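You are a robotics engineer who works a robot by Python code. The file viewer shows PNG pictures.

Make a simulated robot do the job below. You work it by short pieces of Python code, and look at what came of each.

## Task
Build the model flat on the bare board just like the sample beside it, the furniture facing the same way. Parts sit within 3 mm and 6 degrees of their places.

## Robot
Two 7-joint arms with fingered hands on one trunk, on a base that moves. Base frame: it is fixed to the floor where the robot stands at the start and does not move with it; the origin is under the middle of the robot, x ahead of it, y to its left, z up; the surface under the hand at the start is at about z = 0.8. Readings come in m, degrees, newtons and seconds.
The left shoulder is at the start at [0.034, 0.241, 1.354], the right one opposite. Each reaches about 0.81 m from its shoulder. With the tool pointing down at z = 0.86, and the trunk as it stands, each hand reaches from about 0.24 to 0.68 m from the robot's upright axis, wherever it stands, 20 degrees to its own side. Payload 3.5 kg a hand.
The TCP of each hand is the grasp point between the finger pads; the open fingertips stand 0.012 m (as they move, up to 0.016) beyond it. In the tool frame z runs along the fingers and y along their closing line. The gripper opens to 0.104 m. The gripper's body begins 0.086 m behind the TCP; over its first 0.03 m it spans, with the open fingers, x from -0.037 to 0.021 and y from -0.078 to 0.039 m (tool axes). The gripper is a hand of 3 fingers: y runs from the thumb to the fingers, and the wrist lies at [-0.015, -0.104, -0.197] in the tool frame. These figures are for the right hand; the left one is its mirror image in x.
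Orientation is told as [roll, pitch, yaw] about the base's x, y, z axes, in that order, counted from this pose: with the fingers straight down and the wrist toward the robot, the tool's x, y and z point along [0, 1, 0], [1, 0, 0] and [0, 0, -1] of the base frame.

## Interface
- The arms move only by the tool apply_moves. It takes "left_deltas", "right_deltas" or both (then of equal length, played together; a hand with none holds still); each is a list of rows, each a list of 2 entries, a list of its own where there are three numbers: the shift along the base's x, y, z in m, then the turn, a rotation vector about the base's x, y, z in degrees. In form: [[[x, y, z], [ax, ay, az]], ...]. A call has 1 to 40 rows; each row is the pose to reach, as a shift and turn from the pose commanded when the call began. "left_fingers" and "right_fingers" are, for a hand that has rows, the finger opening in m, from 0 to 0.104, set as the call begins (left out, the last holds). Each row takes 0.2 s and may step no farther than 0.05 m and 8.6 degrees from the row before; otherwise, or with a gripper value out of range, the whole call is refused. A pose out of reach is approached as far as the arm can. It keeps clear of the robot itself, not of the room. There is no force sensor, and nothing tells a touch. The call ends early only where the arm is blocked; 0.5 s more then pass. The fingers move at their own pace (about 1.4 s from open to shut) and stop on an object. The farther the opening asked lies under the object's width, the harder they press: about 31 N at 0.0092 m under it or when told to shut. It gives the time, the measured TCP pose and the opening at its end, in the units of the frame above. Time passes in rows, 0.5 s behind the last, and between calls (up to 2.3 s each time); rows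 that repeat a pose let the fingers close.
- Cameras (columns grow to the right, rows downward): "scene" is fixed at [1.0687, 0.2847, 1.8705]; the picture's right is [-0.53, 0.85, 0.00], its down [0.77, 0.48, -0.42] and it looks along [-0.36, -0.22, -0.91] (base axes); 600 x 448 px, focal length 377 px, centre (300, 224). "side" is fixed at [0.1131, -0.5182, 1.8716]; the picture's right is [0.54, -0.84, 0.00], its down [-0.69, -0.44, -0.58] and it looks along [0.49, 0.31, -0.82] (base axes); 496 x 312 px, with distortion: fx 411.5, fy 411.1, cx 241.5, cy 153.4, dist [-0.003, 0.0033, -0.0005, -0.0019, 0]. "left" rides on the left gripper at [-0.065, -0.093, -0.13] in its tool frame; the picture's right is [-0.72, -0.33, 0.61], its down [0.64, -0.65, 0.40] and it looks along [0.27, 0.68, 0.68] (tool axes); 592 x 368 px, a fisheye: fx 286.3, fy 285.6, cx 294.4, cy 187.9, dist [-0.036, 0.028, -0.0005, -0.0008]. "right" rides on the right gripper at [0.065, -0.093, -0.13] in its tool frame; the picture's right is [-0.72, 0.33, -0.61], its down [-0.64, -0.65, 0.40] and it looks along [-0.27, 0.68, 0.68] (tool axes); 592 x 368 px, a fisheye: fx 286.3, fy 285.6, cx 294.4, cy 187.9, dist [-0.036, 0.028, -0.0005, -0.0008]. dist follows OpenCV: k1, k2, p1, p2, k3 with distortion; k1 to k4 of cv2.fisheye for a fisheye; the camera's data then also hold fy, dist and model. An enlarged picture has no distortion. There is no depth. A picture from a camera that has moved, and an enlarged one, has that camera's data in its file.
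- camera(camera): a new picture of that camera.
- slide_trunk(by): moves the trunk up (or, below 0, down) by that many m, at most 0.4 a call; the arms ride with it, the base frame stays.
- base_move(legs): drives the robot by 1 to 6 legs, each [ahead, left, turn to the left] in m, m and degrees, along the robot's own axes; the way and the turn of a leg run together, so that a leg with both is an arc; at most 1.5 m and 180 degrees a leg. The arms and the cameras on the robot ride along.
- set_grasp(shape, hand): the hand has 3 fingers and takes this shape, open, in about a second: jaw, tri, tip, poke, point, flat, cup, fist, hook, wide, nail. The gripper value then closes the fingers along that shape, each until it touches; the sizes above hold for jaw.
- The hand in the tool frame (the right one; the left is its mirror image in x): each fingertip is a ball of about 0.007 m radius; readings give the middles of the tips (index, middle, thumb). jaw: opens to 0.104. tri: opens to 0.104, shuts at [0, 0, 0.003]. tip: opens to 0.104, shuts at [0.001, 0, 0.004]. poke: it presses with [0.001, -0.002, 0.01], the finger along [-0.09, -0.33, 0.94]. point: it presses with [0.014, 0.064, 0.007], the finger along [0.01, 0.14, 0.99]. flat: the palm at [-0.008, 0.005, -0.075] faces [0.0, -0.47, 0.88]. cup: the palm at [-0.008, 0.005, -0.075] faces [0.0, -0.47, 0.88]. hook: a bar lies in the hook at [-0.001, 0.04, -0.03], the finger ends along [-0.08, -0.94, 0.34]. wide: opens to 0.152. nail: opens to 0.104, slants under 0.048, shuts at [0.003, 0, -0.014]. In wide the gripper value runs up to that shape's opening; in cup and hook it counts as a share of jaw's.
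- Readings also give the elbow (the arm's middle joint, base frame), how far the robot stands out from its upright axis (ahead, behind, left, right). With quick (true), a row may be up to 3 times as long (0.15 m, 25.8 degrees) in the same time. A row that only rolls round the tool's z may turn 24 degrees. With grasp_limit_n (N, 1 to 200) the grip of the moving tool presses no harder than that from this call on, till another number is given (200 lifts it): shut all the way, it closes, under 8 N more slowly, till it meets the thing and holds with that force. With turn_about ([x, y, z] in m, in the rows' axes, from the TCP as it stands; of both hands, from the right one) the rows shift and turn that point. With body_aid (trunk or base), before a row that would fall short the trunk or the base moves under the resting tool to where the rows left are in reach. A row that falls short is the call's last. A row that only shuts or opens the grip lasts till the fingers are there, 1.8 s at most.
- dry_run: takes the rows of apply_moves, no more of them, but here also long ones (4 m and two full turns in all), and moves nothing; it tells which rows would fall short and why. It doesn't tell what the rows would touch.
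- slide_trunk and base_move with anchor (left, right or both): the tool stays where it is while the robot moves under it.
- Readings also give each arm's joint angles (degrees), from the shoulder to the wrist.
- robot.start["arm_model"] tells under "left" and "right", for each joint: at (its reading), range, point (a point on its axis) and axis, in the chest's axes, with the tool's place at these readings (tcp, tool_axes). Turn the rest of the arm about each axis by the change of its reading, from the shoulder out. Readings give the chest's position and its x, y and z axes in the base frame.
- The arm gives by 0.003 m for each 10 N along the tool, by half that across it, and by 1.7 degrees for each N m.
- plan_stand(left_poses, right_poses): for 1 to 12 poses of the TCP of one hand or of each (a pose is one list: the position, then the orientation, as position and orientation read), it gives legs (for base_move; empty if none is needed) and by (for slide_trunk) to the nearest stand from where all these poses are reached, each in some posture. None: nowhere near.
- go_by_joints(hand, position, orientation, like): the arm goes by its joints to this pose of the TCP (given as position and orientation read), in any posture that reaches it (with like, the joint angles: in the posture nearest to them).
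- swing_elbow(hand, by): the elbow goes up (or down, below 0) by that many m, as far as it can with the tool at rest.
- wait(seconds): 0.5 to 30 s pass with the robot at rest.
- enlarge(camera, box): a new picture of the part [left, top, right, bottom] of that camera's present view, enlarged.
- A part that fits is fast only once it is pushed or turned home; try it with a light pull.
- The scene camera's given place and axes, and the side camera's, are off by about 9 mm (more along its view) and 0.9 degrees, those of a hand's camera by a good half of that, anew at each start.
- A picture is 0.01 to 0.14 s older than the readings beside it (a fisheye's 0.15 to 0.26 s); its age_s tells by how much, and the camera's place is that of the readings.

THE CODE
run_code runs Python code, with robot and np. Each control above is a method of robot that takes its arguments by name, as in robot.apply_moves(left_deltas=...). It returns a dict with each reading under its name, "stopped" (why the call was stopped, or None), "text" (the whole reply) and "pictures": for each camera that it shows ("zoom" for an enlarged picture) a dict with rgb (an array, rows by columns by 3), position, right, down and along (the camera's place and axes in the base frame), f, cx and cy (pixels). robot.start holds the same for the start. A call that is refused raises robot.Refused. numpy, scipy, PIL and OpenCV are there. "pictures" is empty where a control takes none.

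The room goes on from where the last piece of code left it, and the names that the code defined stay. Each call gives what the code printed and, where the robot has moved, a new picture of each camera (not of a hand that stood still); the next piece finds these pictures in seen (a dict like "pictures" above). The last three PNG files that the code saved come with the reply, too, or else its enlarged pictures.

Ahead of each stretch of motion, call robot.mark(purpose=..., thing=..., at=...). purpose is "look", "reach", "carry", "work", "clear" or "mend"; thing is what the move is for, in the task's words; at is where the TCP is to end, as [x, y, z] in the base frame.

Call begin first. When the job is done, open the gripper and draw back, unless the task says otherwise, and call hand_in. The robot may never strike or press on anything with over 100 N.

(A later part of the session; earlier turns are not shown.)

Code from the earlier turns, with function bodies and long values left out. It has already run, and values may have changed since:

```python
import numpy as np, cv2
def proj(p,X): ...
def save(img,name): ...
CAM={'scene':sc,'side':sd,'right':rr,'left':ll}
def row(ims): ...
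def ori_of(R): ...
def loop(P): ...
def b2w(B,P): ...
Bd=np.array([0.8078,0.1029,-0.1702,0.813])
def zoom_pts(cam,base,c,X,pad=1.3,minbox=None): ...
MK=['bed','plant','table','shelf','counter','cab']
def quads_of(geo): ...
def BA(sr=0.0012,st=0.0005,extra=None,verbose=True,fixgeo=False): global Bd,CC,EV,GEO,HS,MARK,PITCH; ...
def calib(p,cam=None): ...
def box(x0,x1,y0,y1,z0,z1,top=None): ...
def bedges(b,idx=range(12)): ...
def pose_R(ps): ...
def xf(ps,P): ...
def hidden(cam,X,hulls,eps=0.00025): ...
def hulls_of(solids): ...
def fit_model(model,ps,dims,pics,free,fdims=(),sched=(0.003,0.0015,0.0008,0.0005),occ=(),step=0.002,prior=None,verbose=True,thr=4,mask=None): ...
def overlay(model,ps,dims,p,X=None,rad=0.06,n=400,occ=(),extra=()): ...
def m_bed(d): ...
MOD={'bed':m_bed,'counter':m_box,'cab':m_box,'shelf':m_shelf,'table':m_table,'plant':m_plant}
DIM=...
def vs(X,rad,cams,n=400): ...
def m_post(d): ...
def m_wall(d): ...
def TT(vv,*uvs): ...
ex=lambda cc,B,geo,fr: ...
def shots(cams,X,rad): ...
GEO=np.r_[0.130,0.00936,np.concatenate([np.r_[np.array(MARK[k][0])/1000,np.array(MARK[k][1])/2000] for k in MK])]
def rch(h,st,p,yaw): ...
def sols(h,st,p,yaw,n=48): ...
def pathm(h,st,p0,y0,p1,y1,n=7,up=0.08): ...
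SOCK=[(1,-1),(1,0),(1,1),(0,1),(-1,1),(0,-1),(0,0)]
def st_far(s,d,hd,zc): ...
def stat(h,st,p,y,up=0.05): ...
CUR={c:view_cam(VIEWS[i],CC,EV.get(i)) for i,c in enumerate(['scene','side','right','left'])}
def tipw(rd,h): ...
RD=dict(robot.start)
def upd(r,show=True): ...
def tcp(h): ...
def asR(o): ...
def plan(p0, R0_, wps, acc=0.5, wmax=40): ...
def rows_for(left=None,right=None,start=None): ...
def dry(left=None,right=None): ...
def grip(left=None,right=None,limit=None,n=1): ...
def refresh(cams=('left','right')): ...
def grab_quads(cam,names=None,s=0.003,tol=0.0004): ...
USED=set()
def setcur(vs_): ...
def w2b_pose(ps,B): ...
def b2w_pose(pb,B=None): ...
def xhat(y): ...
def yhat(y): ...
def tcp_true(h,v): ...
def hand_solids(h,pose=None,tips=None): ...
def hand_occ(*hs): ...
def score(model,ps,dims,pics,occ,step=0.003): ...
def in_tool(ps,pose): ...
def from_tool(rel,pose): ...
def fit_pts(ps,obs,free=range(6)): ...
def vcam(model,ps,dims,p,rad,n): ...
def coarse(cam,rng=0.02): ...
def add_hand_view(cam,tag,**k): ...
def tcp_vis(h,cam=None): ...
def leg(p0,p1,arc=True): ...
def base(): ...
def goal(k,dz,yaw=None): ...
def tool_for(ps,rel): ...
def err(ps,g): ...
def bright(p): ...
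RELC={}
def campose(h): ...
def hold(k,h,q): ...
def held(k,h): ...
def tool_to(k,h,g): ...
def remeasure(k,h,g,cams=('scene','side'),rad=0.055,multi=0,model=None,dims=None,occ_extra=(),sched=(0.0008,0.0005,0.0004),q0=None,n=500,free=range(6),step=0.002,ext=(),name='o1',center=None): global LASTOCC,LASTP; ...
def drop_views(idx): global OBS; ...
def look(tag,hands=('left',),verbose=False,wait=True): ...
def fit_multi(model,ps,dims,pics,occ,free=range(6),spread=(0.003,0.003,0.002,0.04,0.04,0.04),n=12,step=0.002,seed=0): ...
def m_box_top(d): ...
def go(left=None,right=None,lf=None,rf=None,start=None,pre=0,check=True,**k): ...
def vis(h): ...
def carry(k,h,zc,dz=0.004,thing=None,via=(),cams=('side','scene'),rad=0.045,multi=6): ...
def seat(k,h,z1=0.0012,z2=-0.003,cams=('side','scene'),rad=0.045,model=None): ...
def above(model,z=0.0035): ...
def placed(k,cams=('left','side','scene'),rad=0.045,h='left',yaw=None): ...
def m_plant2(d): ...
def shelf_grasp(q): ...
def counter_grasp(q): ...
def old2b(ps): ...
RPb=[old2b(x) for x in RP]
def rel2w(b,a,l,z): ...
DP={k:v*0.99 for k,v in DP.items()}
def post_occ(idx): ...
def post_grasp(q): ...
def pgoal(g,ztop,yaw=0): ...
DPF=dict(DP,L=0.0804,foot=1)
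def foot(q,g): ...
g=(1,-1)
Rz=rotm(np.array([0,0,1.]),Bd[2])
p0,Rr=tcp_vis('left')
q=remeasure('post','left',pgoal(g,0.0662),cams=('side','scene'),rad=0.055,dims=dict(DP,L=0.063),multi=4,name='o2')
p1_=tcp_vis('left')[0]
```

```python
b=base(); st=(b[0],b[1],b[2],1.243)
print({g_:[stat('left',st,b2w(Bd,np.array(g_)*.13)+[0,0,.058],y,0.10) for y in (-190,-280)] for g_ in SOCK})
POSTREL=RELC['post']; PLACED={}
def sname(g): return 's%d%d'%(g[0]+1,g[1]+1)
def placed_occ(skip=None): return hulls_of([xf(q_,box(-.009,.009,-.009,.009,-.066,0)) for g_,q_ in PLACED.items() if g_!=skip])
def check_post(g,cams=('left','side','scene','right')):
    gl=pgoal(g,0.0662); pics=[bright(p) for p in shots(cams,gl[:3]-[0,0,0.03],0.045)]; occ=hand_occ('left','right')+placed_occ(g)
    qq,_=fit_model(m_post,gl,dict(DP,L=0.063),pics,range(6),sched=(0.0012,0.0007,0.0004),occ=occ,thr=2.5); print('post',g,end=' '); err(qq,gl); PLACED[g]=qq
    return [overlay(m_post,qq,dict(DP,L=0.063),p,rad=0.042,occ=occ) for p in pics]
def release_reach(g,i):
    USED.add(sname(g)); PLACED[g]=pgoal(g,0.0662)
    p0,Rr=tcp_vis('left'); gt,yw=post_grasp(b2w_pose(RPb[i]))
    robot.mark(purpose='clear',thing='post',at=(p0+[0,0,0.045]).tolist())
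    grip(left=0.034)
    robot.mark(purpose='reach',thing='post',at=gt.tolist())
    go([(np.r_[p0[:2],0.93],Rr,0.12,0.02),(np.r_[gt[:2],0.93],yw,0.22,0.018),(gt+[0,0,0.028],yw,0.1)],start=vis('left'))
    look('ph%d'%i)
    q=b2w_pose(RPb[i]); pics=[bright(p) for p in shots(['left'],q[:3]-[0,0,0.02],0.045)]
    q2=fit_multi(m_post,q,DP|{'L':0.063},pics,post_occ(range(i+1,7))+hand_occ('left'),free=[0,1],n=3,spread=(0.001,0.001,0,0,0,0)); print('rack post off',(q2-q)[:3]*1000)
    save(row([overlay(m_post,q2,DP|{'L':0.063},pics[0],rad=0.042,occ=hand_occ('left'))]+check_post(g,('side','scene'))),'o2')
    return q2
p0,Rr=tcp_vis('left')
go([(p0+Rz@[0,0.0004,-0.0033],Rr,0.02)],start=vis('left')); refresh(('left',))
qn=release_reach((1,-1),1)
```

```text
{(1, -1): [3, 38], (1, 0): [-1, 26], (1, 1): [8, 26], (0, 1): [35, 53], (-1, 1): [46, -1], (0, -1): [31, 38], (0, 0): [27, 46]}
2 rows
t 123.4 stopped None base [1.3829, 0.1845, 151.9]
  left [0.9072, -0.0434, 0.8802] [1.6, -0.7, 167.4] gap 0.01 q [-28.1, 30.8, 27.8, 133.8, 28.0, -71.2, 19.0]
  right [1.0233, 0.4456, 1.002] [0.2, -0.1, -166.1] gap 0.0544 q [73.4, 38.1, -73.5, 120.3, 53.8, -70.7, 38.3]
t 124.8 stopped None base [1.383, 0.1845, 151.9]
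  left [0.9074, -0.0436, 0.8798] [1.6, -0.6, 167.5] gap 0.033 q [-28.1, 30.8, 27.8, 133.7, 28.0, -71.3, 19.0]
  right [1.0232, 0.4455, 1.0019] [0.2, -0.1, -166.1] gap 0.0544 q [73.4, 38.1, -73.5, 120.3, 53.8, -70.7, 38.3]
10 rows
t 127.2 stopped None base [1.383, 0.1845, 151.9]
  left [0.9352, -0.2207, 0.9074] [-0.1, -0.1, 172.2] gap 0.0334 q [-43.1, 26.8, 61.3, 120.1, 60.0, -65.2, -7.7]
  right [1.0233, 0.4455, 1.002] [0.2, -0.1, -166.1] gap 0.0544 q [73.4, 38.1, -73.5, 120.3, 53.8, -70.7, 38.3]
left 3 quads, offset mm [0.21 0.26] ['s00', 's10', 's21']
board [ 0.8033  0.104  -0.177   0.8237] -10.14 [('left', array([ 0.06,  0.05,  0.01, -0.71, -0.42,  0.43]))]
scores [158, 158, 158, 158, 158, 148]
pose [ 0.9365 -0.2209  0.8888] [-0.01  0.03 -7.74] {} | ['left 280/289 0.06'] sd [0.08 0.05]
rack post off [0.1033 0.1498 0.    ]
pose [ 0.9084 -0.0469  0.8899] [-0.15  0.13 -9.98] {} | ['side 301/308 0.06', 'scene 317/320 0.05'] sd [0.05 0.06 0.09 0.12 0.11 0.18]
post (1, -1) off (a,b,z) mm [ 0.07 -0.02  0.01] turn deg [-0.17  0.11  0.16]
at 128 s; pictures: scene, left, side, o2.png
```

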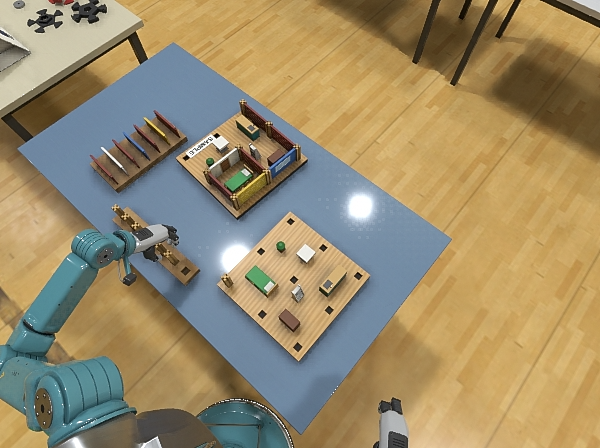

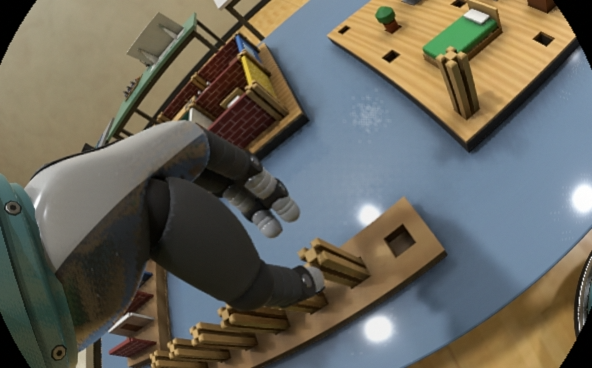

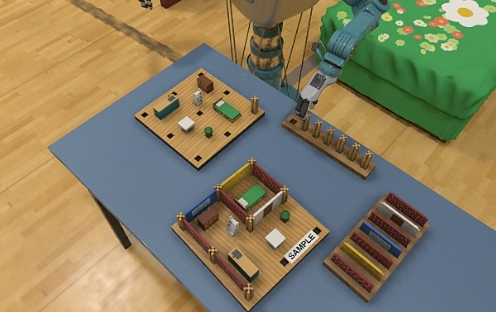

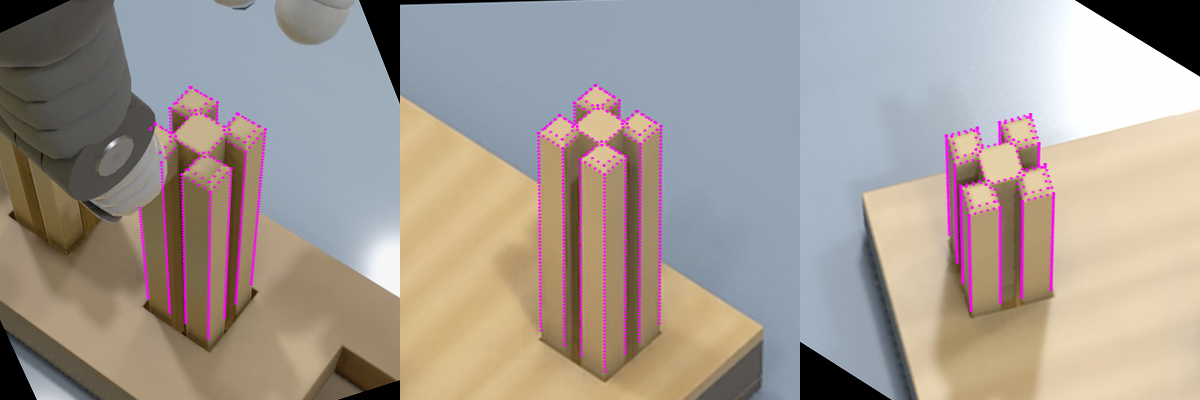

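```python
def pick_carry(q2,g,yaw,zc,cams=('side','scene'),hands=('left',)):
    gt,yw=post_grasp(q2)
    go([(gt,yw,0.07)],start=vis('left')); grip(left=0.0,limit=12)
    refresh(('left',)); v=add_hand_view('left','pg'); BA(fixgeo=True,sr=0.002,st=0.0008,verbose=False); setcur([v])
    hold('post','left',q2); qg=remeasure('post','left',q2,cams=('side',),rad=0.05,multi=3,dims=DP|{'L':0.063},name='o2')
    p0,Rr=tcp_vis('left'); p,R=tool_to('post','left',pgoal(g,0.088,yaw)); print(p,ori_of(R))
    robot.mark(purpose='carry',thing='post',at=p.tolist())
    go([(p0+[0,0,0.02],Rr,0.07),(np.r_[p0[:2],zc],Rr,0.18,0.04),(np.r_[p[:2],zc],R,0.23,0.02),(p,R,0.1)],start=vis('left'))
    look('phov',hands)
    q=remeasure('post','left',pgoal(g,0.088,yaw),cams=cams,rad=0.055,multi=5,dims=DPF,occ_extra=placed_occ()); foot(q,g); return q
def insert(g,yaw,cams=('side','scene'),ztop=0.0652):
    w=[(*tool_to('post','left',pgoal(g,0.0838,yaw)),0.012),(*tool_to('post','left',pgoal(g,0.078,yaw)),0.02),(*tool_to('post','left',pgoal(g,ztop,yaw)),0.035)]
    robot.mark(purpose='work',thing='post',at=w[-1][0].tolist())
    go(w,start=vis('left')); look('pin')
    q=remeasure('post','left',pgoal(g,0.0662,yaw),cams=cams,rad=0.055,dims=DP|{'L':0.063},multi=3,occ_extra=placed_occ()); foot(q,g); return q
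q=pick_carry(qn,(-1,1),0,0.985,cams=('side','right'),hands=('left','right'))
```

```text
3 rows
t 128.6 stopped None base [1.3829, 0.1845, 151.9]
  left [0.9359, -0.2189, 0.8807] [0.0, -0.1, 172.2] gap 0.0334 q [-41.8, 25.3, 57.6, 117.5, 57.7, -61.9, -9.8]
  right [1.0232, 0.4455, 1.0019] [0.2, -0.1, -166.1] gap 0.0544 q [73.4, 38.1, -73.5, 120.3, 53.8, -70.7, 38.3]
t 130.0 stopped None base [1.3829, 0.1845, 151.9]
  left [0.9359, -0.2187, 0.8809] [-0.1, -0.1, 172.2] gap 0.0108 q [-41.8, 25.2, 57.6, 117.6, 57.8, -61.9, -9.7]
  right [1.0232, 0.4455, 1.0019] [0.2, -0.1, -166.1] gap 0.0544 q [73.4, 38.1, -73.5, 120.3, 53.8, -70.7, 38.3]
left 3 quads, offset mm [-0.    0.24] ['s00', 's10', 's21']
scores [167, 167, 166, 158, 129, 122]
pose [ 0.9386 -0.2195  0.8894] [-1.69  1.53 -5.5 ] {} | ['left 212/222 0.06', 'side 87/138 0.20'] sd [0.26 0.12 0.27 0.28 0.6  0.26]
off (a,b,z) mm [1.81 1.74 0.59] turn deg [-1.9   1.22  2.24]
in tool [  0.5  -2.5 -10. ] moved in hand mm [2.09 1.4  0.59] deg [-1.65  1.53  2.24]
[0.6961 0.2562 0.9016] [ -2.0174   1.1262 167.5518]
22 rows
t 135.1 stopped None base [1.3829, 0.1845, 151.9]
  left [0.6957, 0.2581, 0.9021] [-1.7, 1.1, 167.6] gap 0.0103 q [53.7, 24.6, -39.0, 70.7, 22.0, -71.8, 42.0]
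  right [1.0232, 0.4456, 1.0019] [0.2, -0.1, -166.1] gap 0.0544 q [73.3, 38.1, -73.5, 120.3, 53.8, -70.6, 38.3]
left 1 quads, offset mm [-1.54 -1.04] ['s01']
left too few quads
right 4 quads, offset mm [ 0.11 -0.85] ['s01', 's21', 's12', 's22']
board [ 0.8032  0.104  -0.1771  0.8237] -10.15 [('right', array([ 0.03,  0.02, -0.01,  1.01,  0.31, -0.99]))]
scores [465, 465, 465, 461, 460, 459, 369, 284, 129, 118]
pose [0.6953 0.2553 0.9117] [ -0.37  -2.3  -10.6 ] {} | ['left 257/283 0.05', 'side 298/326 0.06', 'right 259/273 0.07'] sd [0.06 0.05 0.09 0.06 0.09 0.17]
off (a,b,z) mm [-2.9  -0.09  0.05] turn deg [ 0.05 -2.33 -0.46]
in tool [  0.9   0.3 -10. ] moved in hand mm [-2.88  0.19 -0.08] deg [-0.11 -2.35 -0.39]
foot (a,b,z) mm [ 0.43 -0.02  6.12]
at 136 s; pictures: scene, left, side, o2.png, o1.png
```

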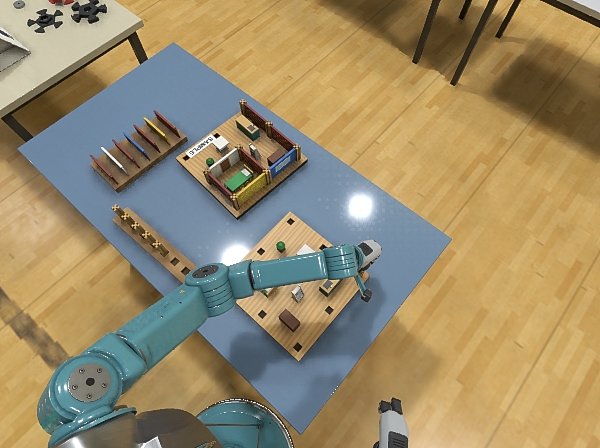

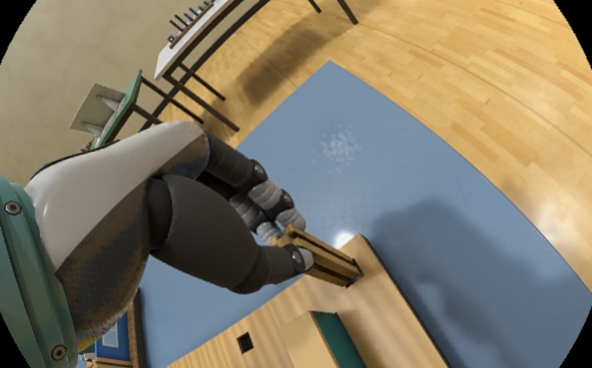

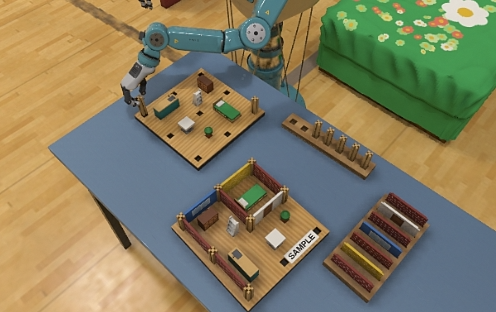

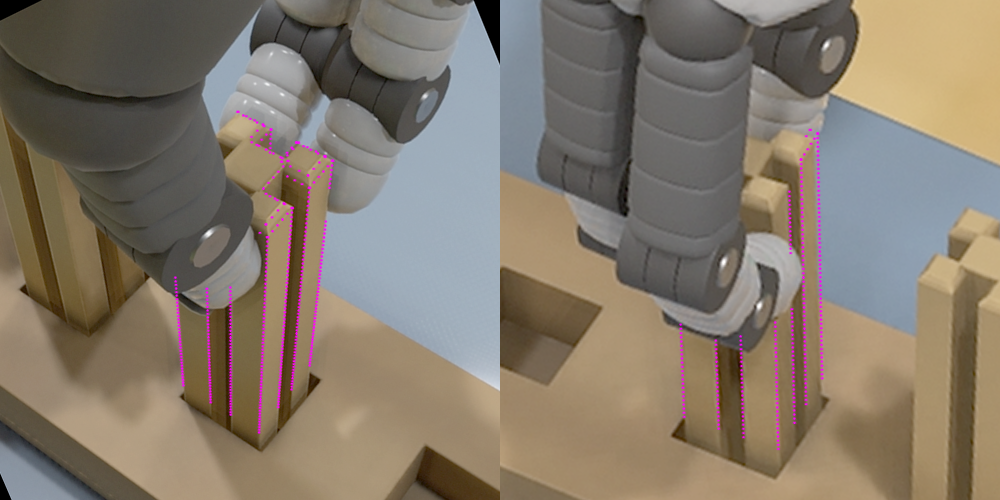

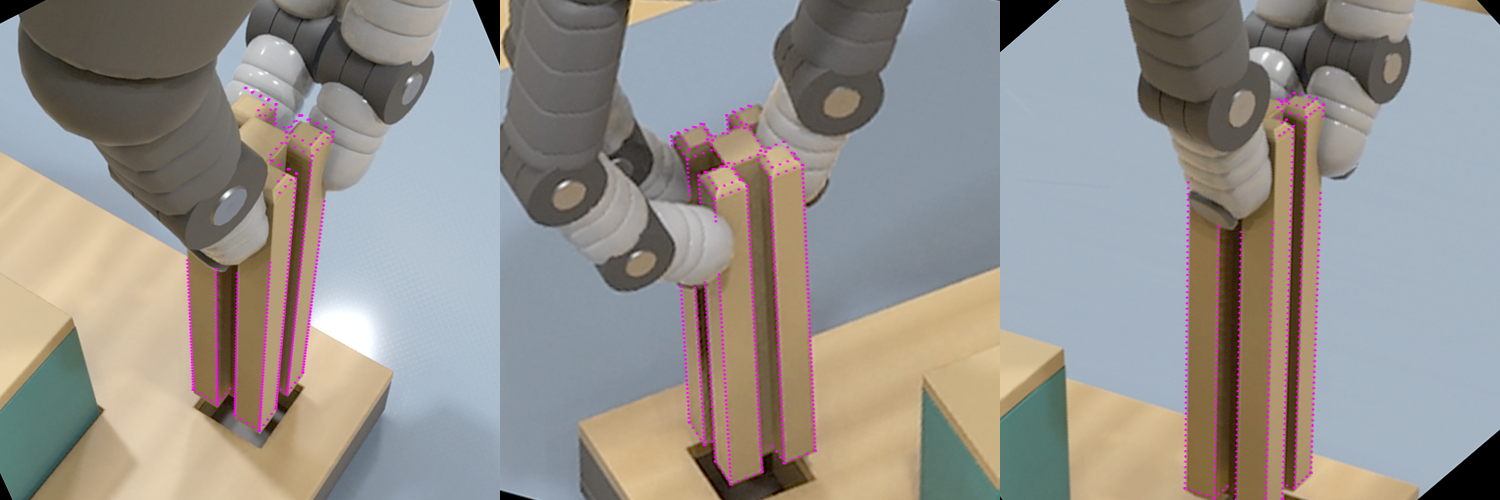

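```python
src12=r'''
def m_board(d):
    b=box(-d['l']/2,d['l']/2,-d['w']/2,d['w']/2,-0.02,0); return [b],bedges(b,range(4,8))
STATIC={}   # name -> (model, dims, pose in board frame)
def scene_parts(skip=()):
    S=[];E=[]
    for k,(m,d,pb) in STATIC.items():
        if k in skip: continue
        ps=b2w_pose(pb); s,e=m(d); S+=[xf(ps,x) for x in s]; E+=[(xf(ps,a),xf(ps,b)) for a,b in e]
    for k,q in quads_of(GEO).items():
        if k not in USED and k not in skip: E+=loop(b2w(Bd,q)+[0,0,0.00002])
    return S,E
def locate(h,occ=(),skip=(),ntile=8,verbose=True,maxd=0.55):
    S,E=scene_parts(skip); c0=tcp(h)[0]; occ=hand_occ('left','right')+list(occ)
    cur=dict(CAM[h]); cur.update({k:CUR[h][k] for k in('position','right','down','along')})
    P=np.concatenate([a+np.linspace(0.1,0.9,max(1,int(np.linalg.norm(b-a)/0.004)))[:,None]*(b-a) for a,b in E])
    dist=np.linalg.norm(P-cur['position'],axis=1); ok=(dist<maxd)&((P-cur['position'])@cur['along']>0.35*dist); P=P[ok]
    P=P[~hidden(cur['position'],P,hulls_of(S)+occ)]; uv=proj(cur,P); ok=(uv[:,0]>8)&(uv[:,0]<584)&(uv[:,1]>8)&(uv[:,1]<360); uv=uv[ok]; P=P[ok]
    pics=[]; left=np.ones(len(uv),bool); T=55
    for i in range(ntile):
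        if left.sum()<6: break
        U=uv[left]; n=(np.abs(U[:,None]-U[None]).max(-1)<T).sum(1); m=U[np.argmax(n)]
        if n.max()<5: break
        ins=left&(np.abs(uv-m).max(1)<T); left&=~ins
        try: p=bright(calib(zoom_pts(h,cur,np.zeros(6),P[ins],pad=1.15,minbox=35)))
        except robot.Refused: continue
        p['tile']=(m,T); pics.append(p)
    Sl=[s-c0 for s in S]; El=[(a-c0,b-c0) for a,b in E]; model=lambda d:(Sl,El)
    def mask(p,X):
        u=proj(cur,X); return (np.abs(u-p['tile'][0]).max(1)<p['tile'][1])&(u[:,0]>5)&(u[:,0]<587)&(u[:,1]>5)&(u[:,1]<363)&(np.linalg.norm(X-cur['position'],axis=1)<maxd)
    pr=np.array([.001,.001,.001,.002,.002,.002]); best=[]; rng=np.random.default_rng(1)
    for i in range(7):
        q=np.r_[c0,0,0,0]+(np.r_[rng.normal(size=3)*0.001,0,0,0] if i else 0)
        q,_=fit_model(model,q,{},pics,range(6),sched=(0.002,0.0012,0.0006) if i%2==0 else (0.001,0.0006),occ=occ,step=0.004,prior=pr,verbose=False,thr=2.5,mask=mask)
        best.append((score(model,q,{},pics,occ,step=0.006),q))
    best.sort(key=lambda b:-b[0])
    q,_=fit_model(model,best[0][1],{},pics,range(6),sched=(0.0005,0.0004),occ=occ,step=0.002,prior=pr,verbose=verbose,thr=2.5,mask=mask)
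    R=pose_R(q); c=CUR[h]; new=dict(c); new['position']=c0+R.T@(c['position']-q[:3])
    for k in('right','down','along'): new[k]=R.T@c[k]
    CUR[h]=new; print(h,'located: scores',[int(b[0]) for b in best],'shift mm',((c0-q[:3])*1000).round(2),'deg',np.degrees(-q[3:]).round(2))
def see(hands=('left',),wait=True,occ=(),skip=()):
    if wait: upd(robot.wait(seconds=0.5),False)
    refresh(hands)
    for h in hands: locate(h,occ=occ,skip=skip)
'''
open('loc.py','w').write(src12); exec(src12)
occ=hand_occ('left','right')
pics=[bright(p) for c in ('side','scene') for g_ in ((1,1),(1,-1),(-1,1),(-1,-1)) for p in shots([c],b2w(Bd,np.array(g_)*0.11),0.075)]
qb_,DB=fit_model(m_board,np.r_[Bd[:2],Bd[3],0,0,Bd[2]],dict(l=.31,w=.31),pics,[0,1,5],['l','w'],sched=(0.002,0.001,0.0005),occ=occ,step=0.004); err(qb_,np.r_[Bd[:2],Bd[3],0,0,Bd[2]])
STATIC['board']=(m_board,DB,np.zeros(6))
for k in MK:
    g_=goal(k,-0.003); m=above(MOD[k],0.005); pc=[bright(p) for p in shots(['side','scene','right'],g_[:3]+[0,0,0.02],0.06)]
    qc=fit_multi(m,g_,DIM[k],pc,occ,free=[0,1,2,5] if k!='plant' else [0,1,2],n=3,spread=(0.0005,0.0005,0.0005,0,0,0.005)); print(k,end=' '); err(qc,g_)
    STATIC[k]=(m,DIM[k],w2b_pose(qc,Bd))
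STATIC[(1,-1)]=(m_post,DP|{'L':0.064},w2b_pose(PLACED[(1,-1)],Bd))
save(overlay(m_board,qb_,DB,pics[1],X=b2w(Bd,[0.11,-0.11]),rad=0.07),'o2')
```

```text
pose [0.8034 0.1041 0.8237] [  0.     0.   -10.14] {'l': 309.95, 'w': 309.95} | ['side 84/308 0.04', 'side 61/308 0.03', 'side 62/308 0.04', 'side 85/308 0.03', 'scene 76/278 0.04', 'scene 17/278 0.17', 'scene 27/278 0.06', 'scene 69/278 0.06'] sd [0.03 0.03 0.01]
off (a,b,z) mm [0.11 0.13 0.  ] turn deg [0.   0.   0.01]
scores [146, 146, 146, 146, 134, 101]
pose [0.8551 0.029  0.82  ] [ 0.    0.   79.54] {} | ['side 110/132 0.13', 'scene 59/182 0.17', 'right 114/122 0.12'] sd [0.06 0.05 0.05 0.09]
bed off (a,b,z) mm [-0.71  0.29 -0.64] turn deg [ 0.    0.   -0.32]
scores [130, 130, 130, 130, 130, 75]
pose [0.7433 0.0227 0.8212] [0.   0.   9.75] {} | ['side 57/61 0.09', 'scene 60/61 0.07', 'right 48/56 0.16'] sd [0.06 0.06 0.08]
plant off (a,b,z) mm [ 0.34 -0.65  0.56] turn deg [0. 0. 0.]
scores [150, 149, 149, 149, 149, 149]
pose [0.7265 0.0973 0.8213] [  0.     0.   170.25] {} | ['side 118/123 0.05', 'scene 51/123 0.04', 'right 89/123 0.12'] sd [0.04 0.05 0.05 0.17]
table off (a,b,z) mm [ 0.61 -0.15  0.67] turn deg [0.   0.   0.39]
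scores [243, 243, 243, 243, 243, 243]
pose [0.8376 0.1389 0.8215] [ 0.    0.   81.13] {} | ['side 150/167 0.09', 'scene 166/171 0.10', 'right 160/168 0.13'] sd [0.07 0.07 0.1  0.15]
shelf off (a,b,z) mm [-0.28  0.4   0.78] turn deg [0.   0.   1.28]
scores [230, 230, 230, 230, 230, 230]
pose [0.7537 0.2018 0.8201] [  0.   0. -10.] {} | ['side 156/169 0.14', 'scene 86/87 0.07', 'right 167/169 0.04'] sd [0.06 0.03 0.04 0.07]
counter off (a,b,z) mm [ 0.03 -0.47 -0.54] turn deg [0.   0.   0.15]
scores [187, 187, 187, 187, 186, 163]
pose [0.9094 0.1558 0.8206] [   0.      0.   -100.87] {} | ['side 111/130 0.06', 'scene 104/131 0.04', 'right 114/130 0.13'] sd [0.04 0.05 0.06 0.1 ]
cab off (a,b,z) mm [ 0.44 -0.35 -0.06] turn deg [ 0.    0.   -0.72]
at 136 s; pictures: o2.png
```

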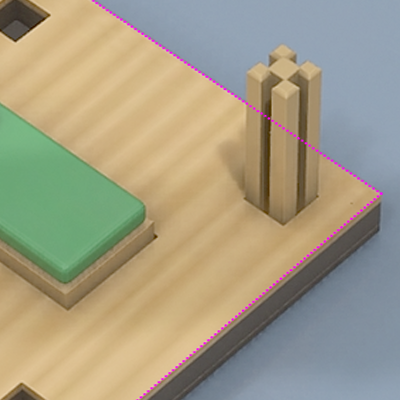

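```python
DB=dict(l=0.31,w=0.31); STATIC['board']=(m_board,DB,np.zeros(6))
g=(-1,1)
def held_occ(q,model,dims): return hulls_of([xf(q,s) for s in model(dims)[0]])
locate('left',occ=hulls_of([xf(q,box(-.011,.011,-.011,.011,-.084,0.002))]))
q=remeasure('post','left',pgoal(g,0.088),cams=('side','right'),rad=0.055,multi=3,dims=DPF,q0=q); foot(q,g)
```

```text
pose [0.6959 0.258  0.9019] [-0.03 -0.1  -0.03] {} | ['left 153/153 0.01', 'left 79/93 0.03', 'left 30/30 0.01'] sd [0.11 0.08 0.19 0.07 0.07 0.03]
left located: scores [101, 97, 97, 97, 97, 97, 46] shift mm [-0.21  0.11  0.47] deg [0.03 0.1  0.03]
scores [484, 482, 482, 480, 299, 110]
pose [0.6955 0.2555 0.9114] [ -0.37  -2.28 -10.57] {} | ['left 277/284 0.06', 'side 300/326 0.06', 'right 261/274 0.09'] sd [0.06 0.05 0.07 0.06 0.08 0.15]
off (a,b,z) mm [-2.77  0.16 -0.29] turn deg [ 0.05 -2.31 -0.42]
in tool [ 0.8  0.  -9.2] moved in hand mm [ 0.17  0.22 -0.34] deg [-0.    0.02  0.04]
foot (a,b,z) mm [0.53 0.22 5.78]
at 136 s; pictures: o1.png
```

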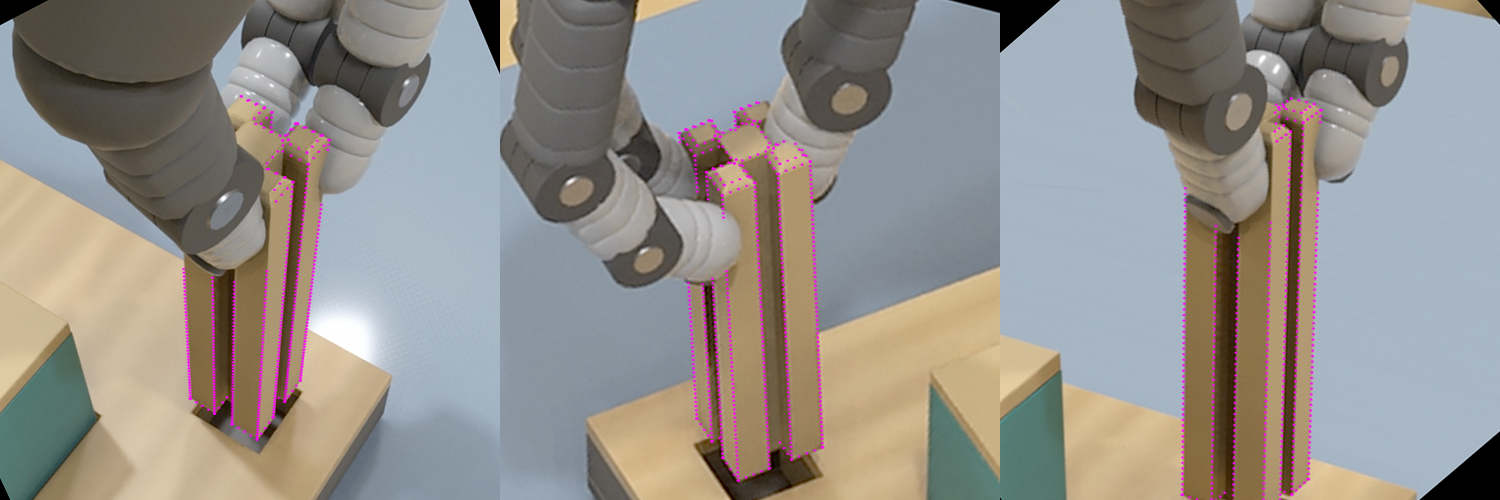

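```python
def hbox(k='post',h='left'):
    q=held(k,h)
    return hulls_of([xf(q,box(-.012,.012,-.012,.012,-.084,0.002) if k=='post' else box(-.064,.064,-.006,.006,-.068,0.002))])
def seeh(k='post',hands=('left',),wait=True,skip=()):
    if wait: upd(robot.wait(seconds=0.5),False)
    refresh(hands)
    for h in hands: locate(h,occ=hbox(k),skip=skip,verbose=False)
def insert(g,yaw,cams=('side','scene'),ztop=0.0652):
    w=[(*tool_to('post','left',pgoal(g,0.0838,yaw)),0.012),(*tool_to('post','left',pgoal(g,0.078,yaw)),0.02),(*tool_to('post','left',pgoal(g,ztop,yaw)),0.035)]
    robot.mark(purpose='work',thing='post',at=w[-1][0].tolist())
    go(w,start=vis('left')); seeh(skip=(sname(g),))
    q=remeasure('post','left',pgoal(g,0.0662,yaw),cams=cams,rad=0.055,dims=DP|{'L':0.063},multi=3,occ_extra=placed_occ()); foot(q,g); return q
q=insert(g,0,cams=('side','right'))
```

```text
6 rows
t 137.2 stopped None base [1.383, 0.1845, 151.9]
  left [0.6986, 0.2551, 0.8811] [-1.4, -0.9, 168.3] gap 0.0103 q [51.4, 25.2, -41.3, 71.3, 19.3, -68.1, 45.8]
  right [1.0234, 0.4455, 1.0021] [0.2, -0.1, -166.1] gap 0.0544 q [73.4, 38.1, -73.5, 120.3, 53.8, -70.7, 38.3]
left located: scores [88, 86, 86, 86, 86, 86, 81] shift mm [ 0.76 -0.76  0.95] deg [-0.03  0.06  0.07]
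scores [353, 353, 352, 351, 250, 99]
pose [0.6983 0.2548 0.8897] [  0.01  -0.09 -10.03] {} | ['left 215/224 0.07', 'side 222/241 0.07', 'right 201/210 0.07'] sd [0.07 0.05 0.09 0.1  0.14 0.19]
off (a,b,z) mm [ 0.17 -0.07 -0.16] turn deg [ 0.03 -0.09  0.11]
in tool [ 0.7 -0.2 -9.8] moved in hand mm [0.27 0.04 0.56] deg [ 0.34  0.11 -0.14]
foot (a,b,z) mm [  0.3   -0.03 -15.96]
at 138 s; pictures: scene, left, side, o1.png
```

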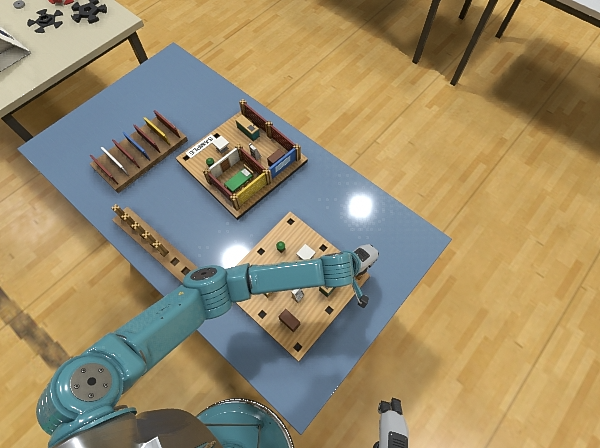

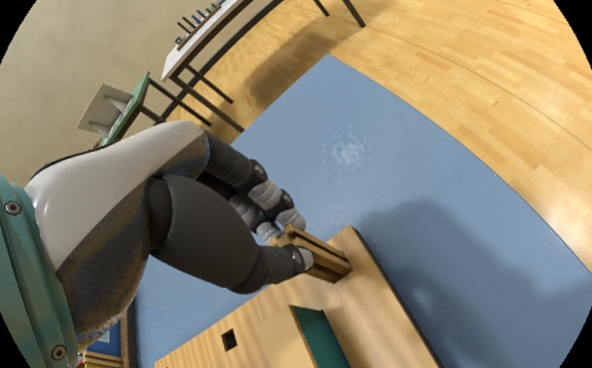

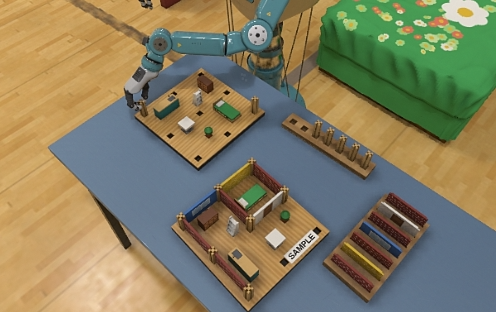

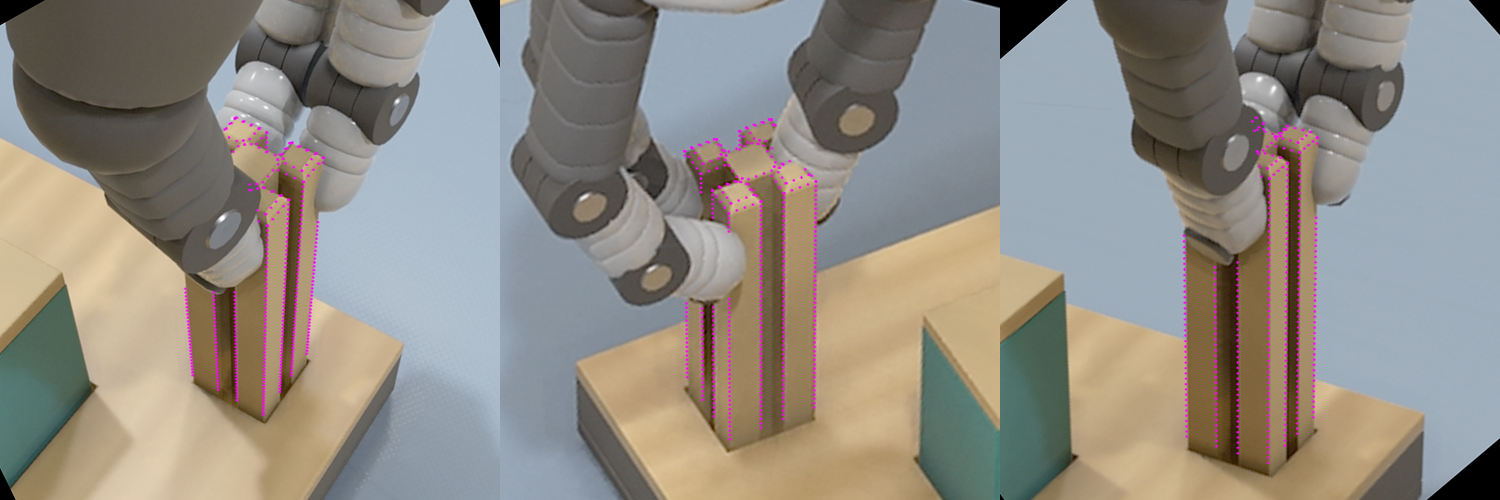

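```python
def check_post(g,cams=('side','scene')):
    gl=pgoal(g,0.0662); pics=[bright(p) for p in shots(cams,gl[:3]-[0,0,0.03],0.045)]; occ=hand_occ('left','right')+placed_occ(g)
    qq=fit_multi(m_post,gl,dict(DP,L=0.063),pics,occ,n=3,spread=(0.0005,0.0005,0.0005,0.005,0.005,0.01)); print('post',g,end=' '); err(qq,gl); PLACED[g]=qq
    STATIC[g]=(m_post,DP|{'L':0.064},w2b_pose(qq,Bd))
    return [overlay(m_post,qq,dict(DP,L=0.063),p,rad=0.042,occ=occ) for p in pics]
def release_reach(g,i):
    USED.add(sname(g)); PLACED[g]=pgoal(g,0.0662)
    p0,Rr=tcp_vis('left'); gt,yw=post_grasp(b2w_pose(RPb[i]))
    robot.mark(purpose='clear',thing='post',at=(p0+[0,0,0.045]).tolist())
    grip(left=0.034)
    robot.mark(purpose='reach',thing='post',at=gt.tolist())
    go([(np.r_[p0[:2],0.935],Rr,0.12,0.022),(np.r_[gt[:2],0.935],yw,0.23,0.02),(gt+[0,0,0.028],yw,0.1)],start=vis('left'))
    upd(robot.wait(seconds=0.5),False); refresh(('left',)); ims=check_post(g,('side','scene','right'))
    for j in range(7):
        STATIC.pop(('rack',j),None)
        if j>=i: STATIC[('rack',j)]=(m_post,DP|{'L':0.063},RPb[j])
    locate('left',verbose=False)
    q=b2w_pose(RPb[i]); pics=[bright(p) for p in shots(['left'],q[:3]-[0,0,0.02],0.045)]
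    q2=fit_multi(m_post,q,DP|{'L':0.063},pics,post_occ(range(i+1,7))+hand_occ('left'),free=[0,1],n=3,spread=(0.001,0.001,0,0,0,0)); print('rack post off',(q2-q)[:3]*1000)
    save(row([overlay(m_post,q2,DP|{'L':0.063},pics[0],rad=0.042,occ=hand_occ('left'))]+ims),'o2')
    STATIC.pop(('rack',i)); assert np.abs((q2-q)[:2]).max()<0.002
    return q2
def pick_carry(q2,g,yaw,zc,cams=('side','scene')):
    gt,yw=post_grasp(q2)
    go([(gt,yw,0.07)],start=vis('left')); grip(left=0.0,limit=12)
    assert 0.007<RD['left_finger_gap']<0.017
    hold('post','left',q2); refresh(('left',)); locate('left',verbose=False,occ=hulls_of([xf(q2,box(-.012,.012,-.012,.012,-.084,0.002))])); hold('post','left',q2+[0,0,0,0,0,0.03])
    p0,Rr=tcp_vis('left'); p,R=tool_to('post','left',pgoal(g,0.088,yaw)); print(p,ori_of(R))
    robot.mark(purpose='carry',thing='post',at=p.tolist())
    go([(p0+[0,0,0.02],Rr,0.07),(np.r_[p0[:2],zc],Rr,0.18,0.04),(np.r_[p[:2],zc],R,0.23,0.02),(p,R,0.1)],start=vis('left'))
    seeh(skip=(sname(g),))
    q=remeasure('post','left',pgoal(g,0.088,yaw),cams=cams,rad=0.055,multi=6,dims=DPF,occ_extra=placed_occ()); foot(q,g); return q
qn=release_reach((-1,1),2)
q=pick_carry(qn,(0,1),0,0.985,cams=('side','right'))
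```

```text
t 139.4 stopped None base [1.383, 0.1845, 151.9]
  left [0.6973, 0.2559, 0.8794] [-1.4, -0.9, 168.3] gap 0.0342 q [51.4, 25.2, -41.3, 71.2, 19.3, -68.1, 45.8]
  right [1.0233, 0.4455, 1.002] [0.2, -0.1, -166.1] gap 0.0544 q [73.4, 38.1, -73.5, 120.3, 53.8, -70.7, 38.3]
19 rows
t 143.9 stopped None base [1.383, 0.1845, 151.9]
  left [0.9292, -0.2651, 0.9075] [-0.3, 0.1, 172.0] gap 0.0341 q [56.8, 123.4, -106.6, 110.7, -8.2, -0.2, 105.5]
  right [1.0233, 0.4456, 1.0019] [0.2, -0.1, -166.1] gap 0.0544 q [73.4, 38.1, -73.4, 120.3, 53.8, -70.7, 38.3]
scores [486, 486, 486, 486, 486, 340]
pose [0.6983 0.2549 0.8898] [  0.    -0.01 -10.02] {} | ['side 295/306 0.07', 'scene 304/320 0.07', 'right 268/289 0.07'] sd [0.04 0.04 0.06 0.07 0.1  0.15]
post (-1, 1) off (a,b,z) mm [ 0.09 -0.01 -0.08] turn deg [ 0.01 -0.01  0.12]
left located: scores [862, 861, 860, 859, 852, 774, 386] shift mm [-0.21  0.17  0.74] deg [-0.08  0.09  0.06]
scores [155, 155, 155, 154, 154, 151]
pose [ 0.9301 -0.2656  0.8888] [-0.01  0.03 -7.69] {} | ['left 279/286 0.06'] sd [0.08 0.05]
rack post off [0.136  0.0466 0.    ]
3 rows
t 145.4 stopped None base [1.383, 0.1845, 151.9]
  left [0.9301, -0.2636, 0.8798] [0.3, 0.0, 172.6] gap 0.0341 q [63.4, 120.3, -113.5, 108.7, -9.2, -3.1, 104.0]
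  right [1.0232, 0.4456, 1.0019] [0.2, -0.1, -166.1] gap 0.0544 q [73.4, 38.1, -73.4, 120.3, 53.8, -70.7, 38.3]
t 146.8 stopped None base [1.3829, 0.1845, 151.9]
  left [0.9303, -0.2637, 0.8799] [0.3, 0.0, 172.6] gap 0.0112 q [63.4, 120.3, -113.4, 108.7, -9.2, -3.1, 104.0]
  right [1.0233, 0.4455, 1.0019] [0.2, -0.1, -166.1] gap 0.0544 q [73.4, 38.1, -73.4, 120.3, 53.8, -70.7, 38.3]
left located: scores [644, 638, 631, 630, 630, 630, 630] shift mm [ 0.08  0.21 -0.78] deg [0.   0.05 0.08]
[0.8249 0.2344 0.9027] [  0.2771   0.0084 168.3408]
21 rows
t 152.0 stopped None base [1.383, 0.1845, 151.9]
  left [0.8258, 0.2356, 0.9028] [0.0, -0.2, 168.7] gap 0.0097 q [45.1, 38.4, -52.1, 108.1, 19.8, -87.1, 66.8]
  right [1.0233, 0.4456, 1.0019] [0.2, -0.1, -166.1] gap 0.0544 q [73.4, 38.1, -73.5, 120.3, 53.8, -70.7, 38.3]
left located: scores [282, 282, 282, 282, 282, 282, 180] shift mm [-0.05 -0.53  0.81] deg [0.06 0.05 0.01]
scores [487, 487, 487, 487, 487, 487, 484, 480, 480, 177, 132, 112]
pose [0.8276 0.2329 0.9119] [-1.15  0.17 -7.64] {} | ['left 287/293 0.07', 'side 293/317 0.07', 'right 283/292 0.08'] sd [0.06 0.05 0.07 0.06 0.08 0.14]
off (a,b,z) mm [1.3  1.17 0.23] turn deg [-1.17 -0.01  2.51]
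in tool [ 1.5 -2.6 -9.4] moved in hand mm [1.09 0.54 0.51] deg [-1.61 -0.03  2.33]
foot (a,b,z) mm [ 1.35 -0.5   6.25]
at 153 s; pictures: scene, left, side, o2.png, o1.png
```

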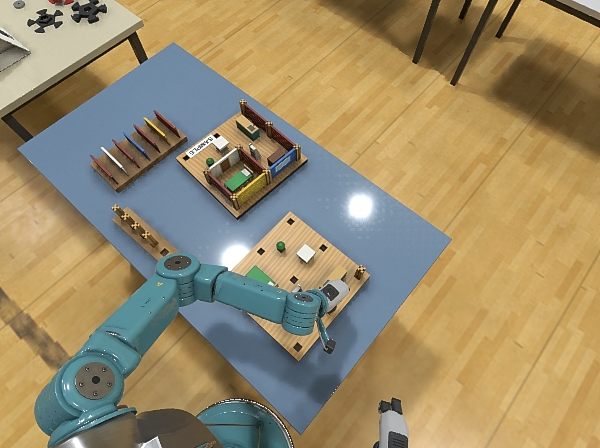

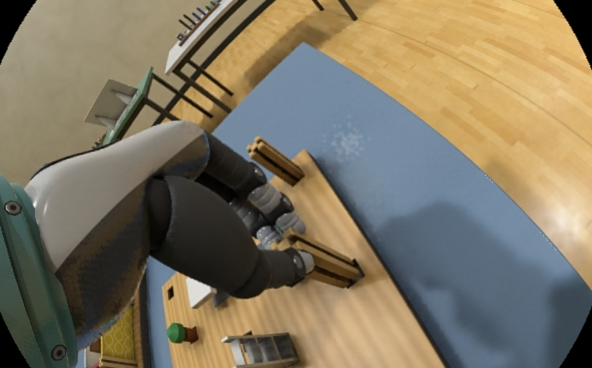

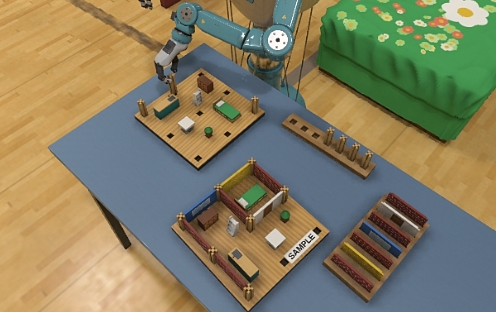

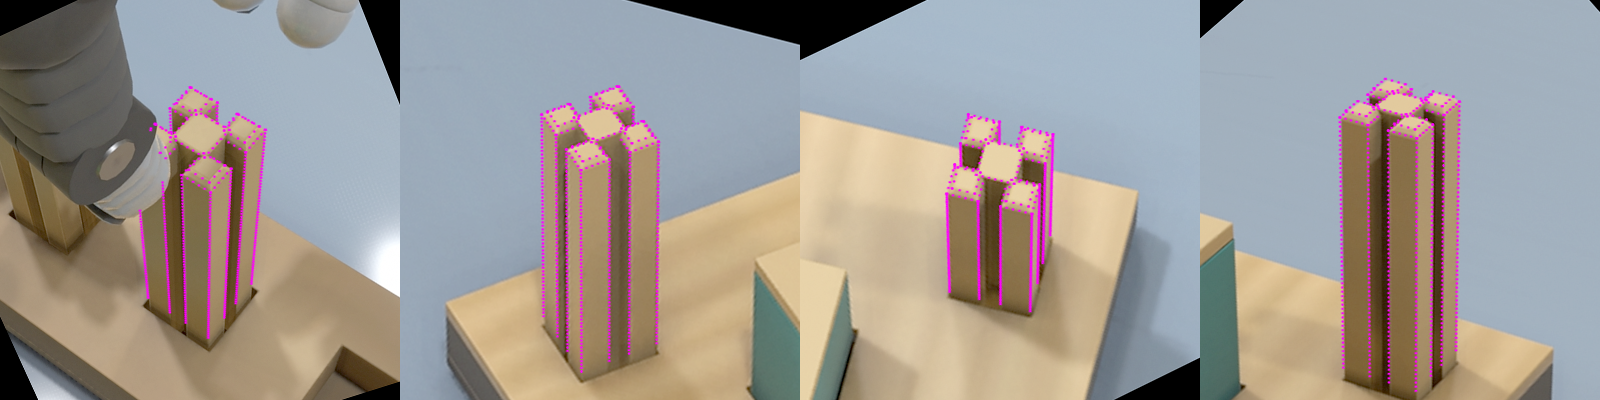

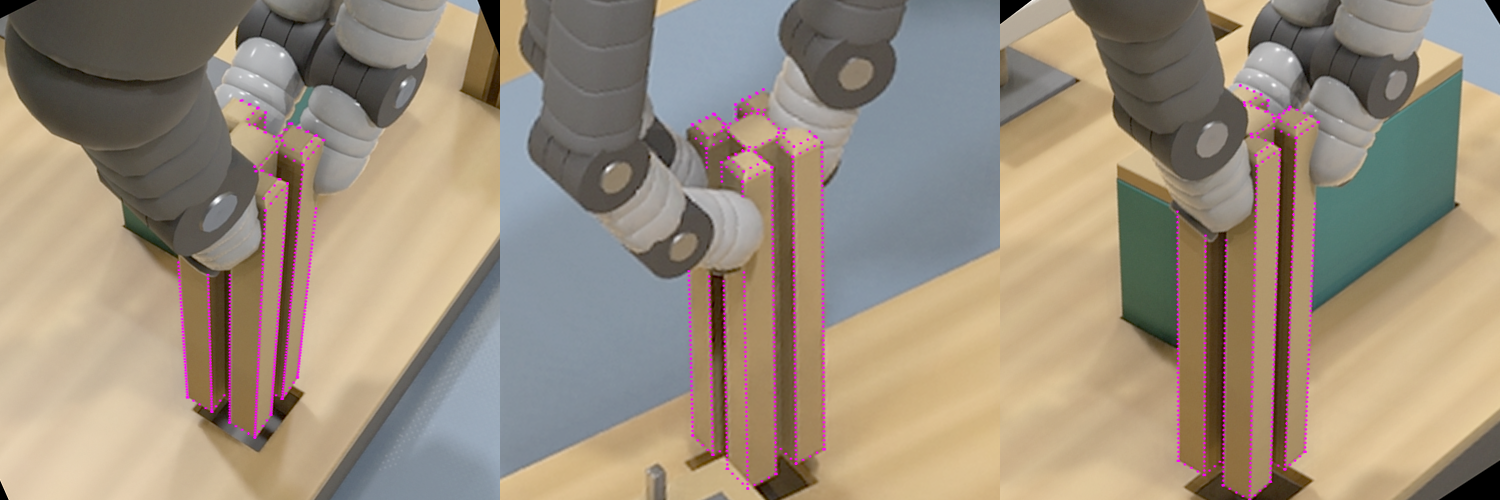

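```python
q=insert((0,1),0,cams=('side','right'))
dd,aa=err(q,pgoal((0,1),0.0662))
assert abs(dd[2])<0.0008
qn=release_reach((0,1),3)
```

```text
6 rows
t 154.1 stopped None base [1.3829, 0.1845, 151.9]
  left [0.8235, 0.2346, 0.8809] [-1.0, 0.0, 166.0] gap 0.0098 q [42.9, 39.1, -52.3, 105.9, 19.6, -81.1, 65.1]
  right [1.0233, 0.4455, 1.0019] [0.2, -0.1, -166.1] gap 0.0544 q [73.4, 38.1, -73.5, 120.3, 53.8, -70.7, 38.3]
left located: scores [263, 232, 231, 231, 231, 209, 194] shift mm [-0.04  0.15  0.34] deg [0.07 0.01 0.04]
scores [351, 351, 351, 348, 345, 75]
pose [0.8253 0.2316 0.8899] [  0.15  -0.31 -10.62] {} | ['left 209/213 0.06', 'side 214/239 0.06', 'right 208/218 0.06'] sd [0.07 0.06 0.08 0.12 0.18 0.18]
off (a,b,z) mm [-0.73 -0.54  0.01] turn deg [ 0.21 -0.27 -0.47]
in tool [ 1.7 -2.4 -9.4] moved in hand mm [-0.25 -0.2  -0.04] deg [ 0.55 -0.06 -0.49]
foot (a,b,z) mm [ -0.34  -0.25 -15.78]
off (a,b,z) mm [-0.73 -0.54  0.01] turn deg [ 0.21 -0.27 -0.47]
t 156.4 stopped None base [1.383, 0.1845, 151.9]
  left [0.8228, 0.2338, 0.8805] [-0.9, 0.0, 166.0] gap 0.0345 q [42.8, 39.1, -52.3, 105.8, 19.5, -81.0, 65.1]
  right [1.0233, 0.4455, 1.002] [0.2, -0.1, -166.1] gap 0.0544 q [73.4, 38.1, -73.4, 120.3, 53.8, -70.7, 38.3]
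18 rows
t 160.5 stopped None base [1.383, 0.1845, 151.9]
  left [0.9242, -0.3082, 0.908] [-0.1, 0.0, 171.7] gap 0.0345 q [59.8, 122.8, -108.9, 100.7, -3.5, 8.6, 99.1]
  right [1.0232, 0.4456, 1.0019] [0.2, -0.1, -166.1] gap 0.0544 q [73.6, 38.1, -73.3, 120.4, 54.0, -70.9, 38.4]
scores [447, 447, 446, 445, 445, 404]
pose [0.8263 0.2321 0.8898] [-0.05  0.13 -9.6 ] {} | ['side 283/306 0.10', 'scene 318/330 0.07', 'right 268/294 0.11'] sd [0.05 0.04 0.07 0.08 0.13 0.14]
post (0, 1) off (a,b,z) mm [ 0.12  0.09 -0.07] turn deg [-0.07  0.12  0.54]
left located: scores [709, 709, 709, 708, 708, 708, 708] shift mm [ 0.32  0.03 -0.05] deg [-0.03  0.01  0.09]
scores [159, 159, 159, 158, 158, 148]
pose [ 0.9236 -0.3101  0.8888] [-0.05  0.1  -7.92] {} | ['left 280/292 0.05'] sd [0.08 0.05]
rack post off [-0.0323 -0.0384  0.    ]
at 161 s; pictures: scene, left, side, o1.png, o2.png
```

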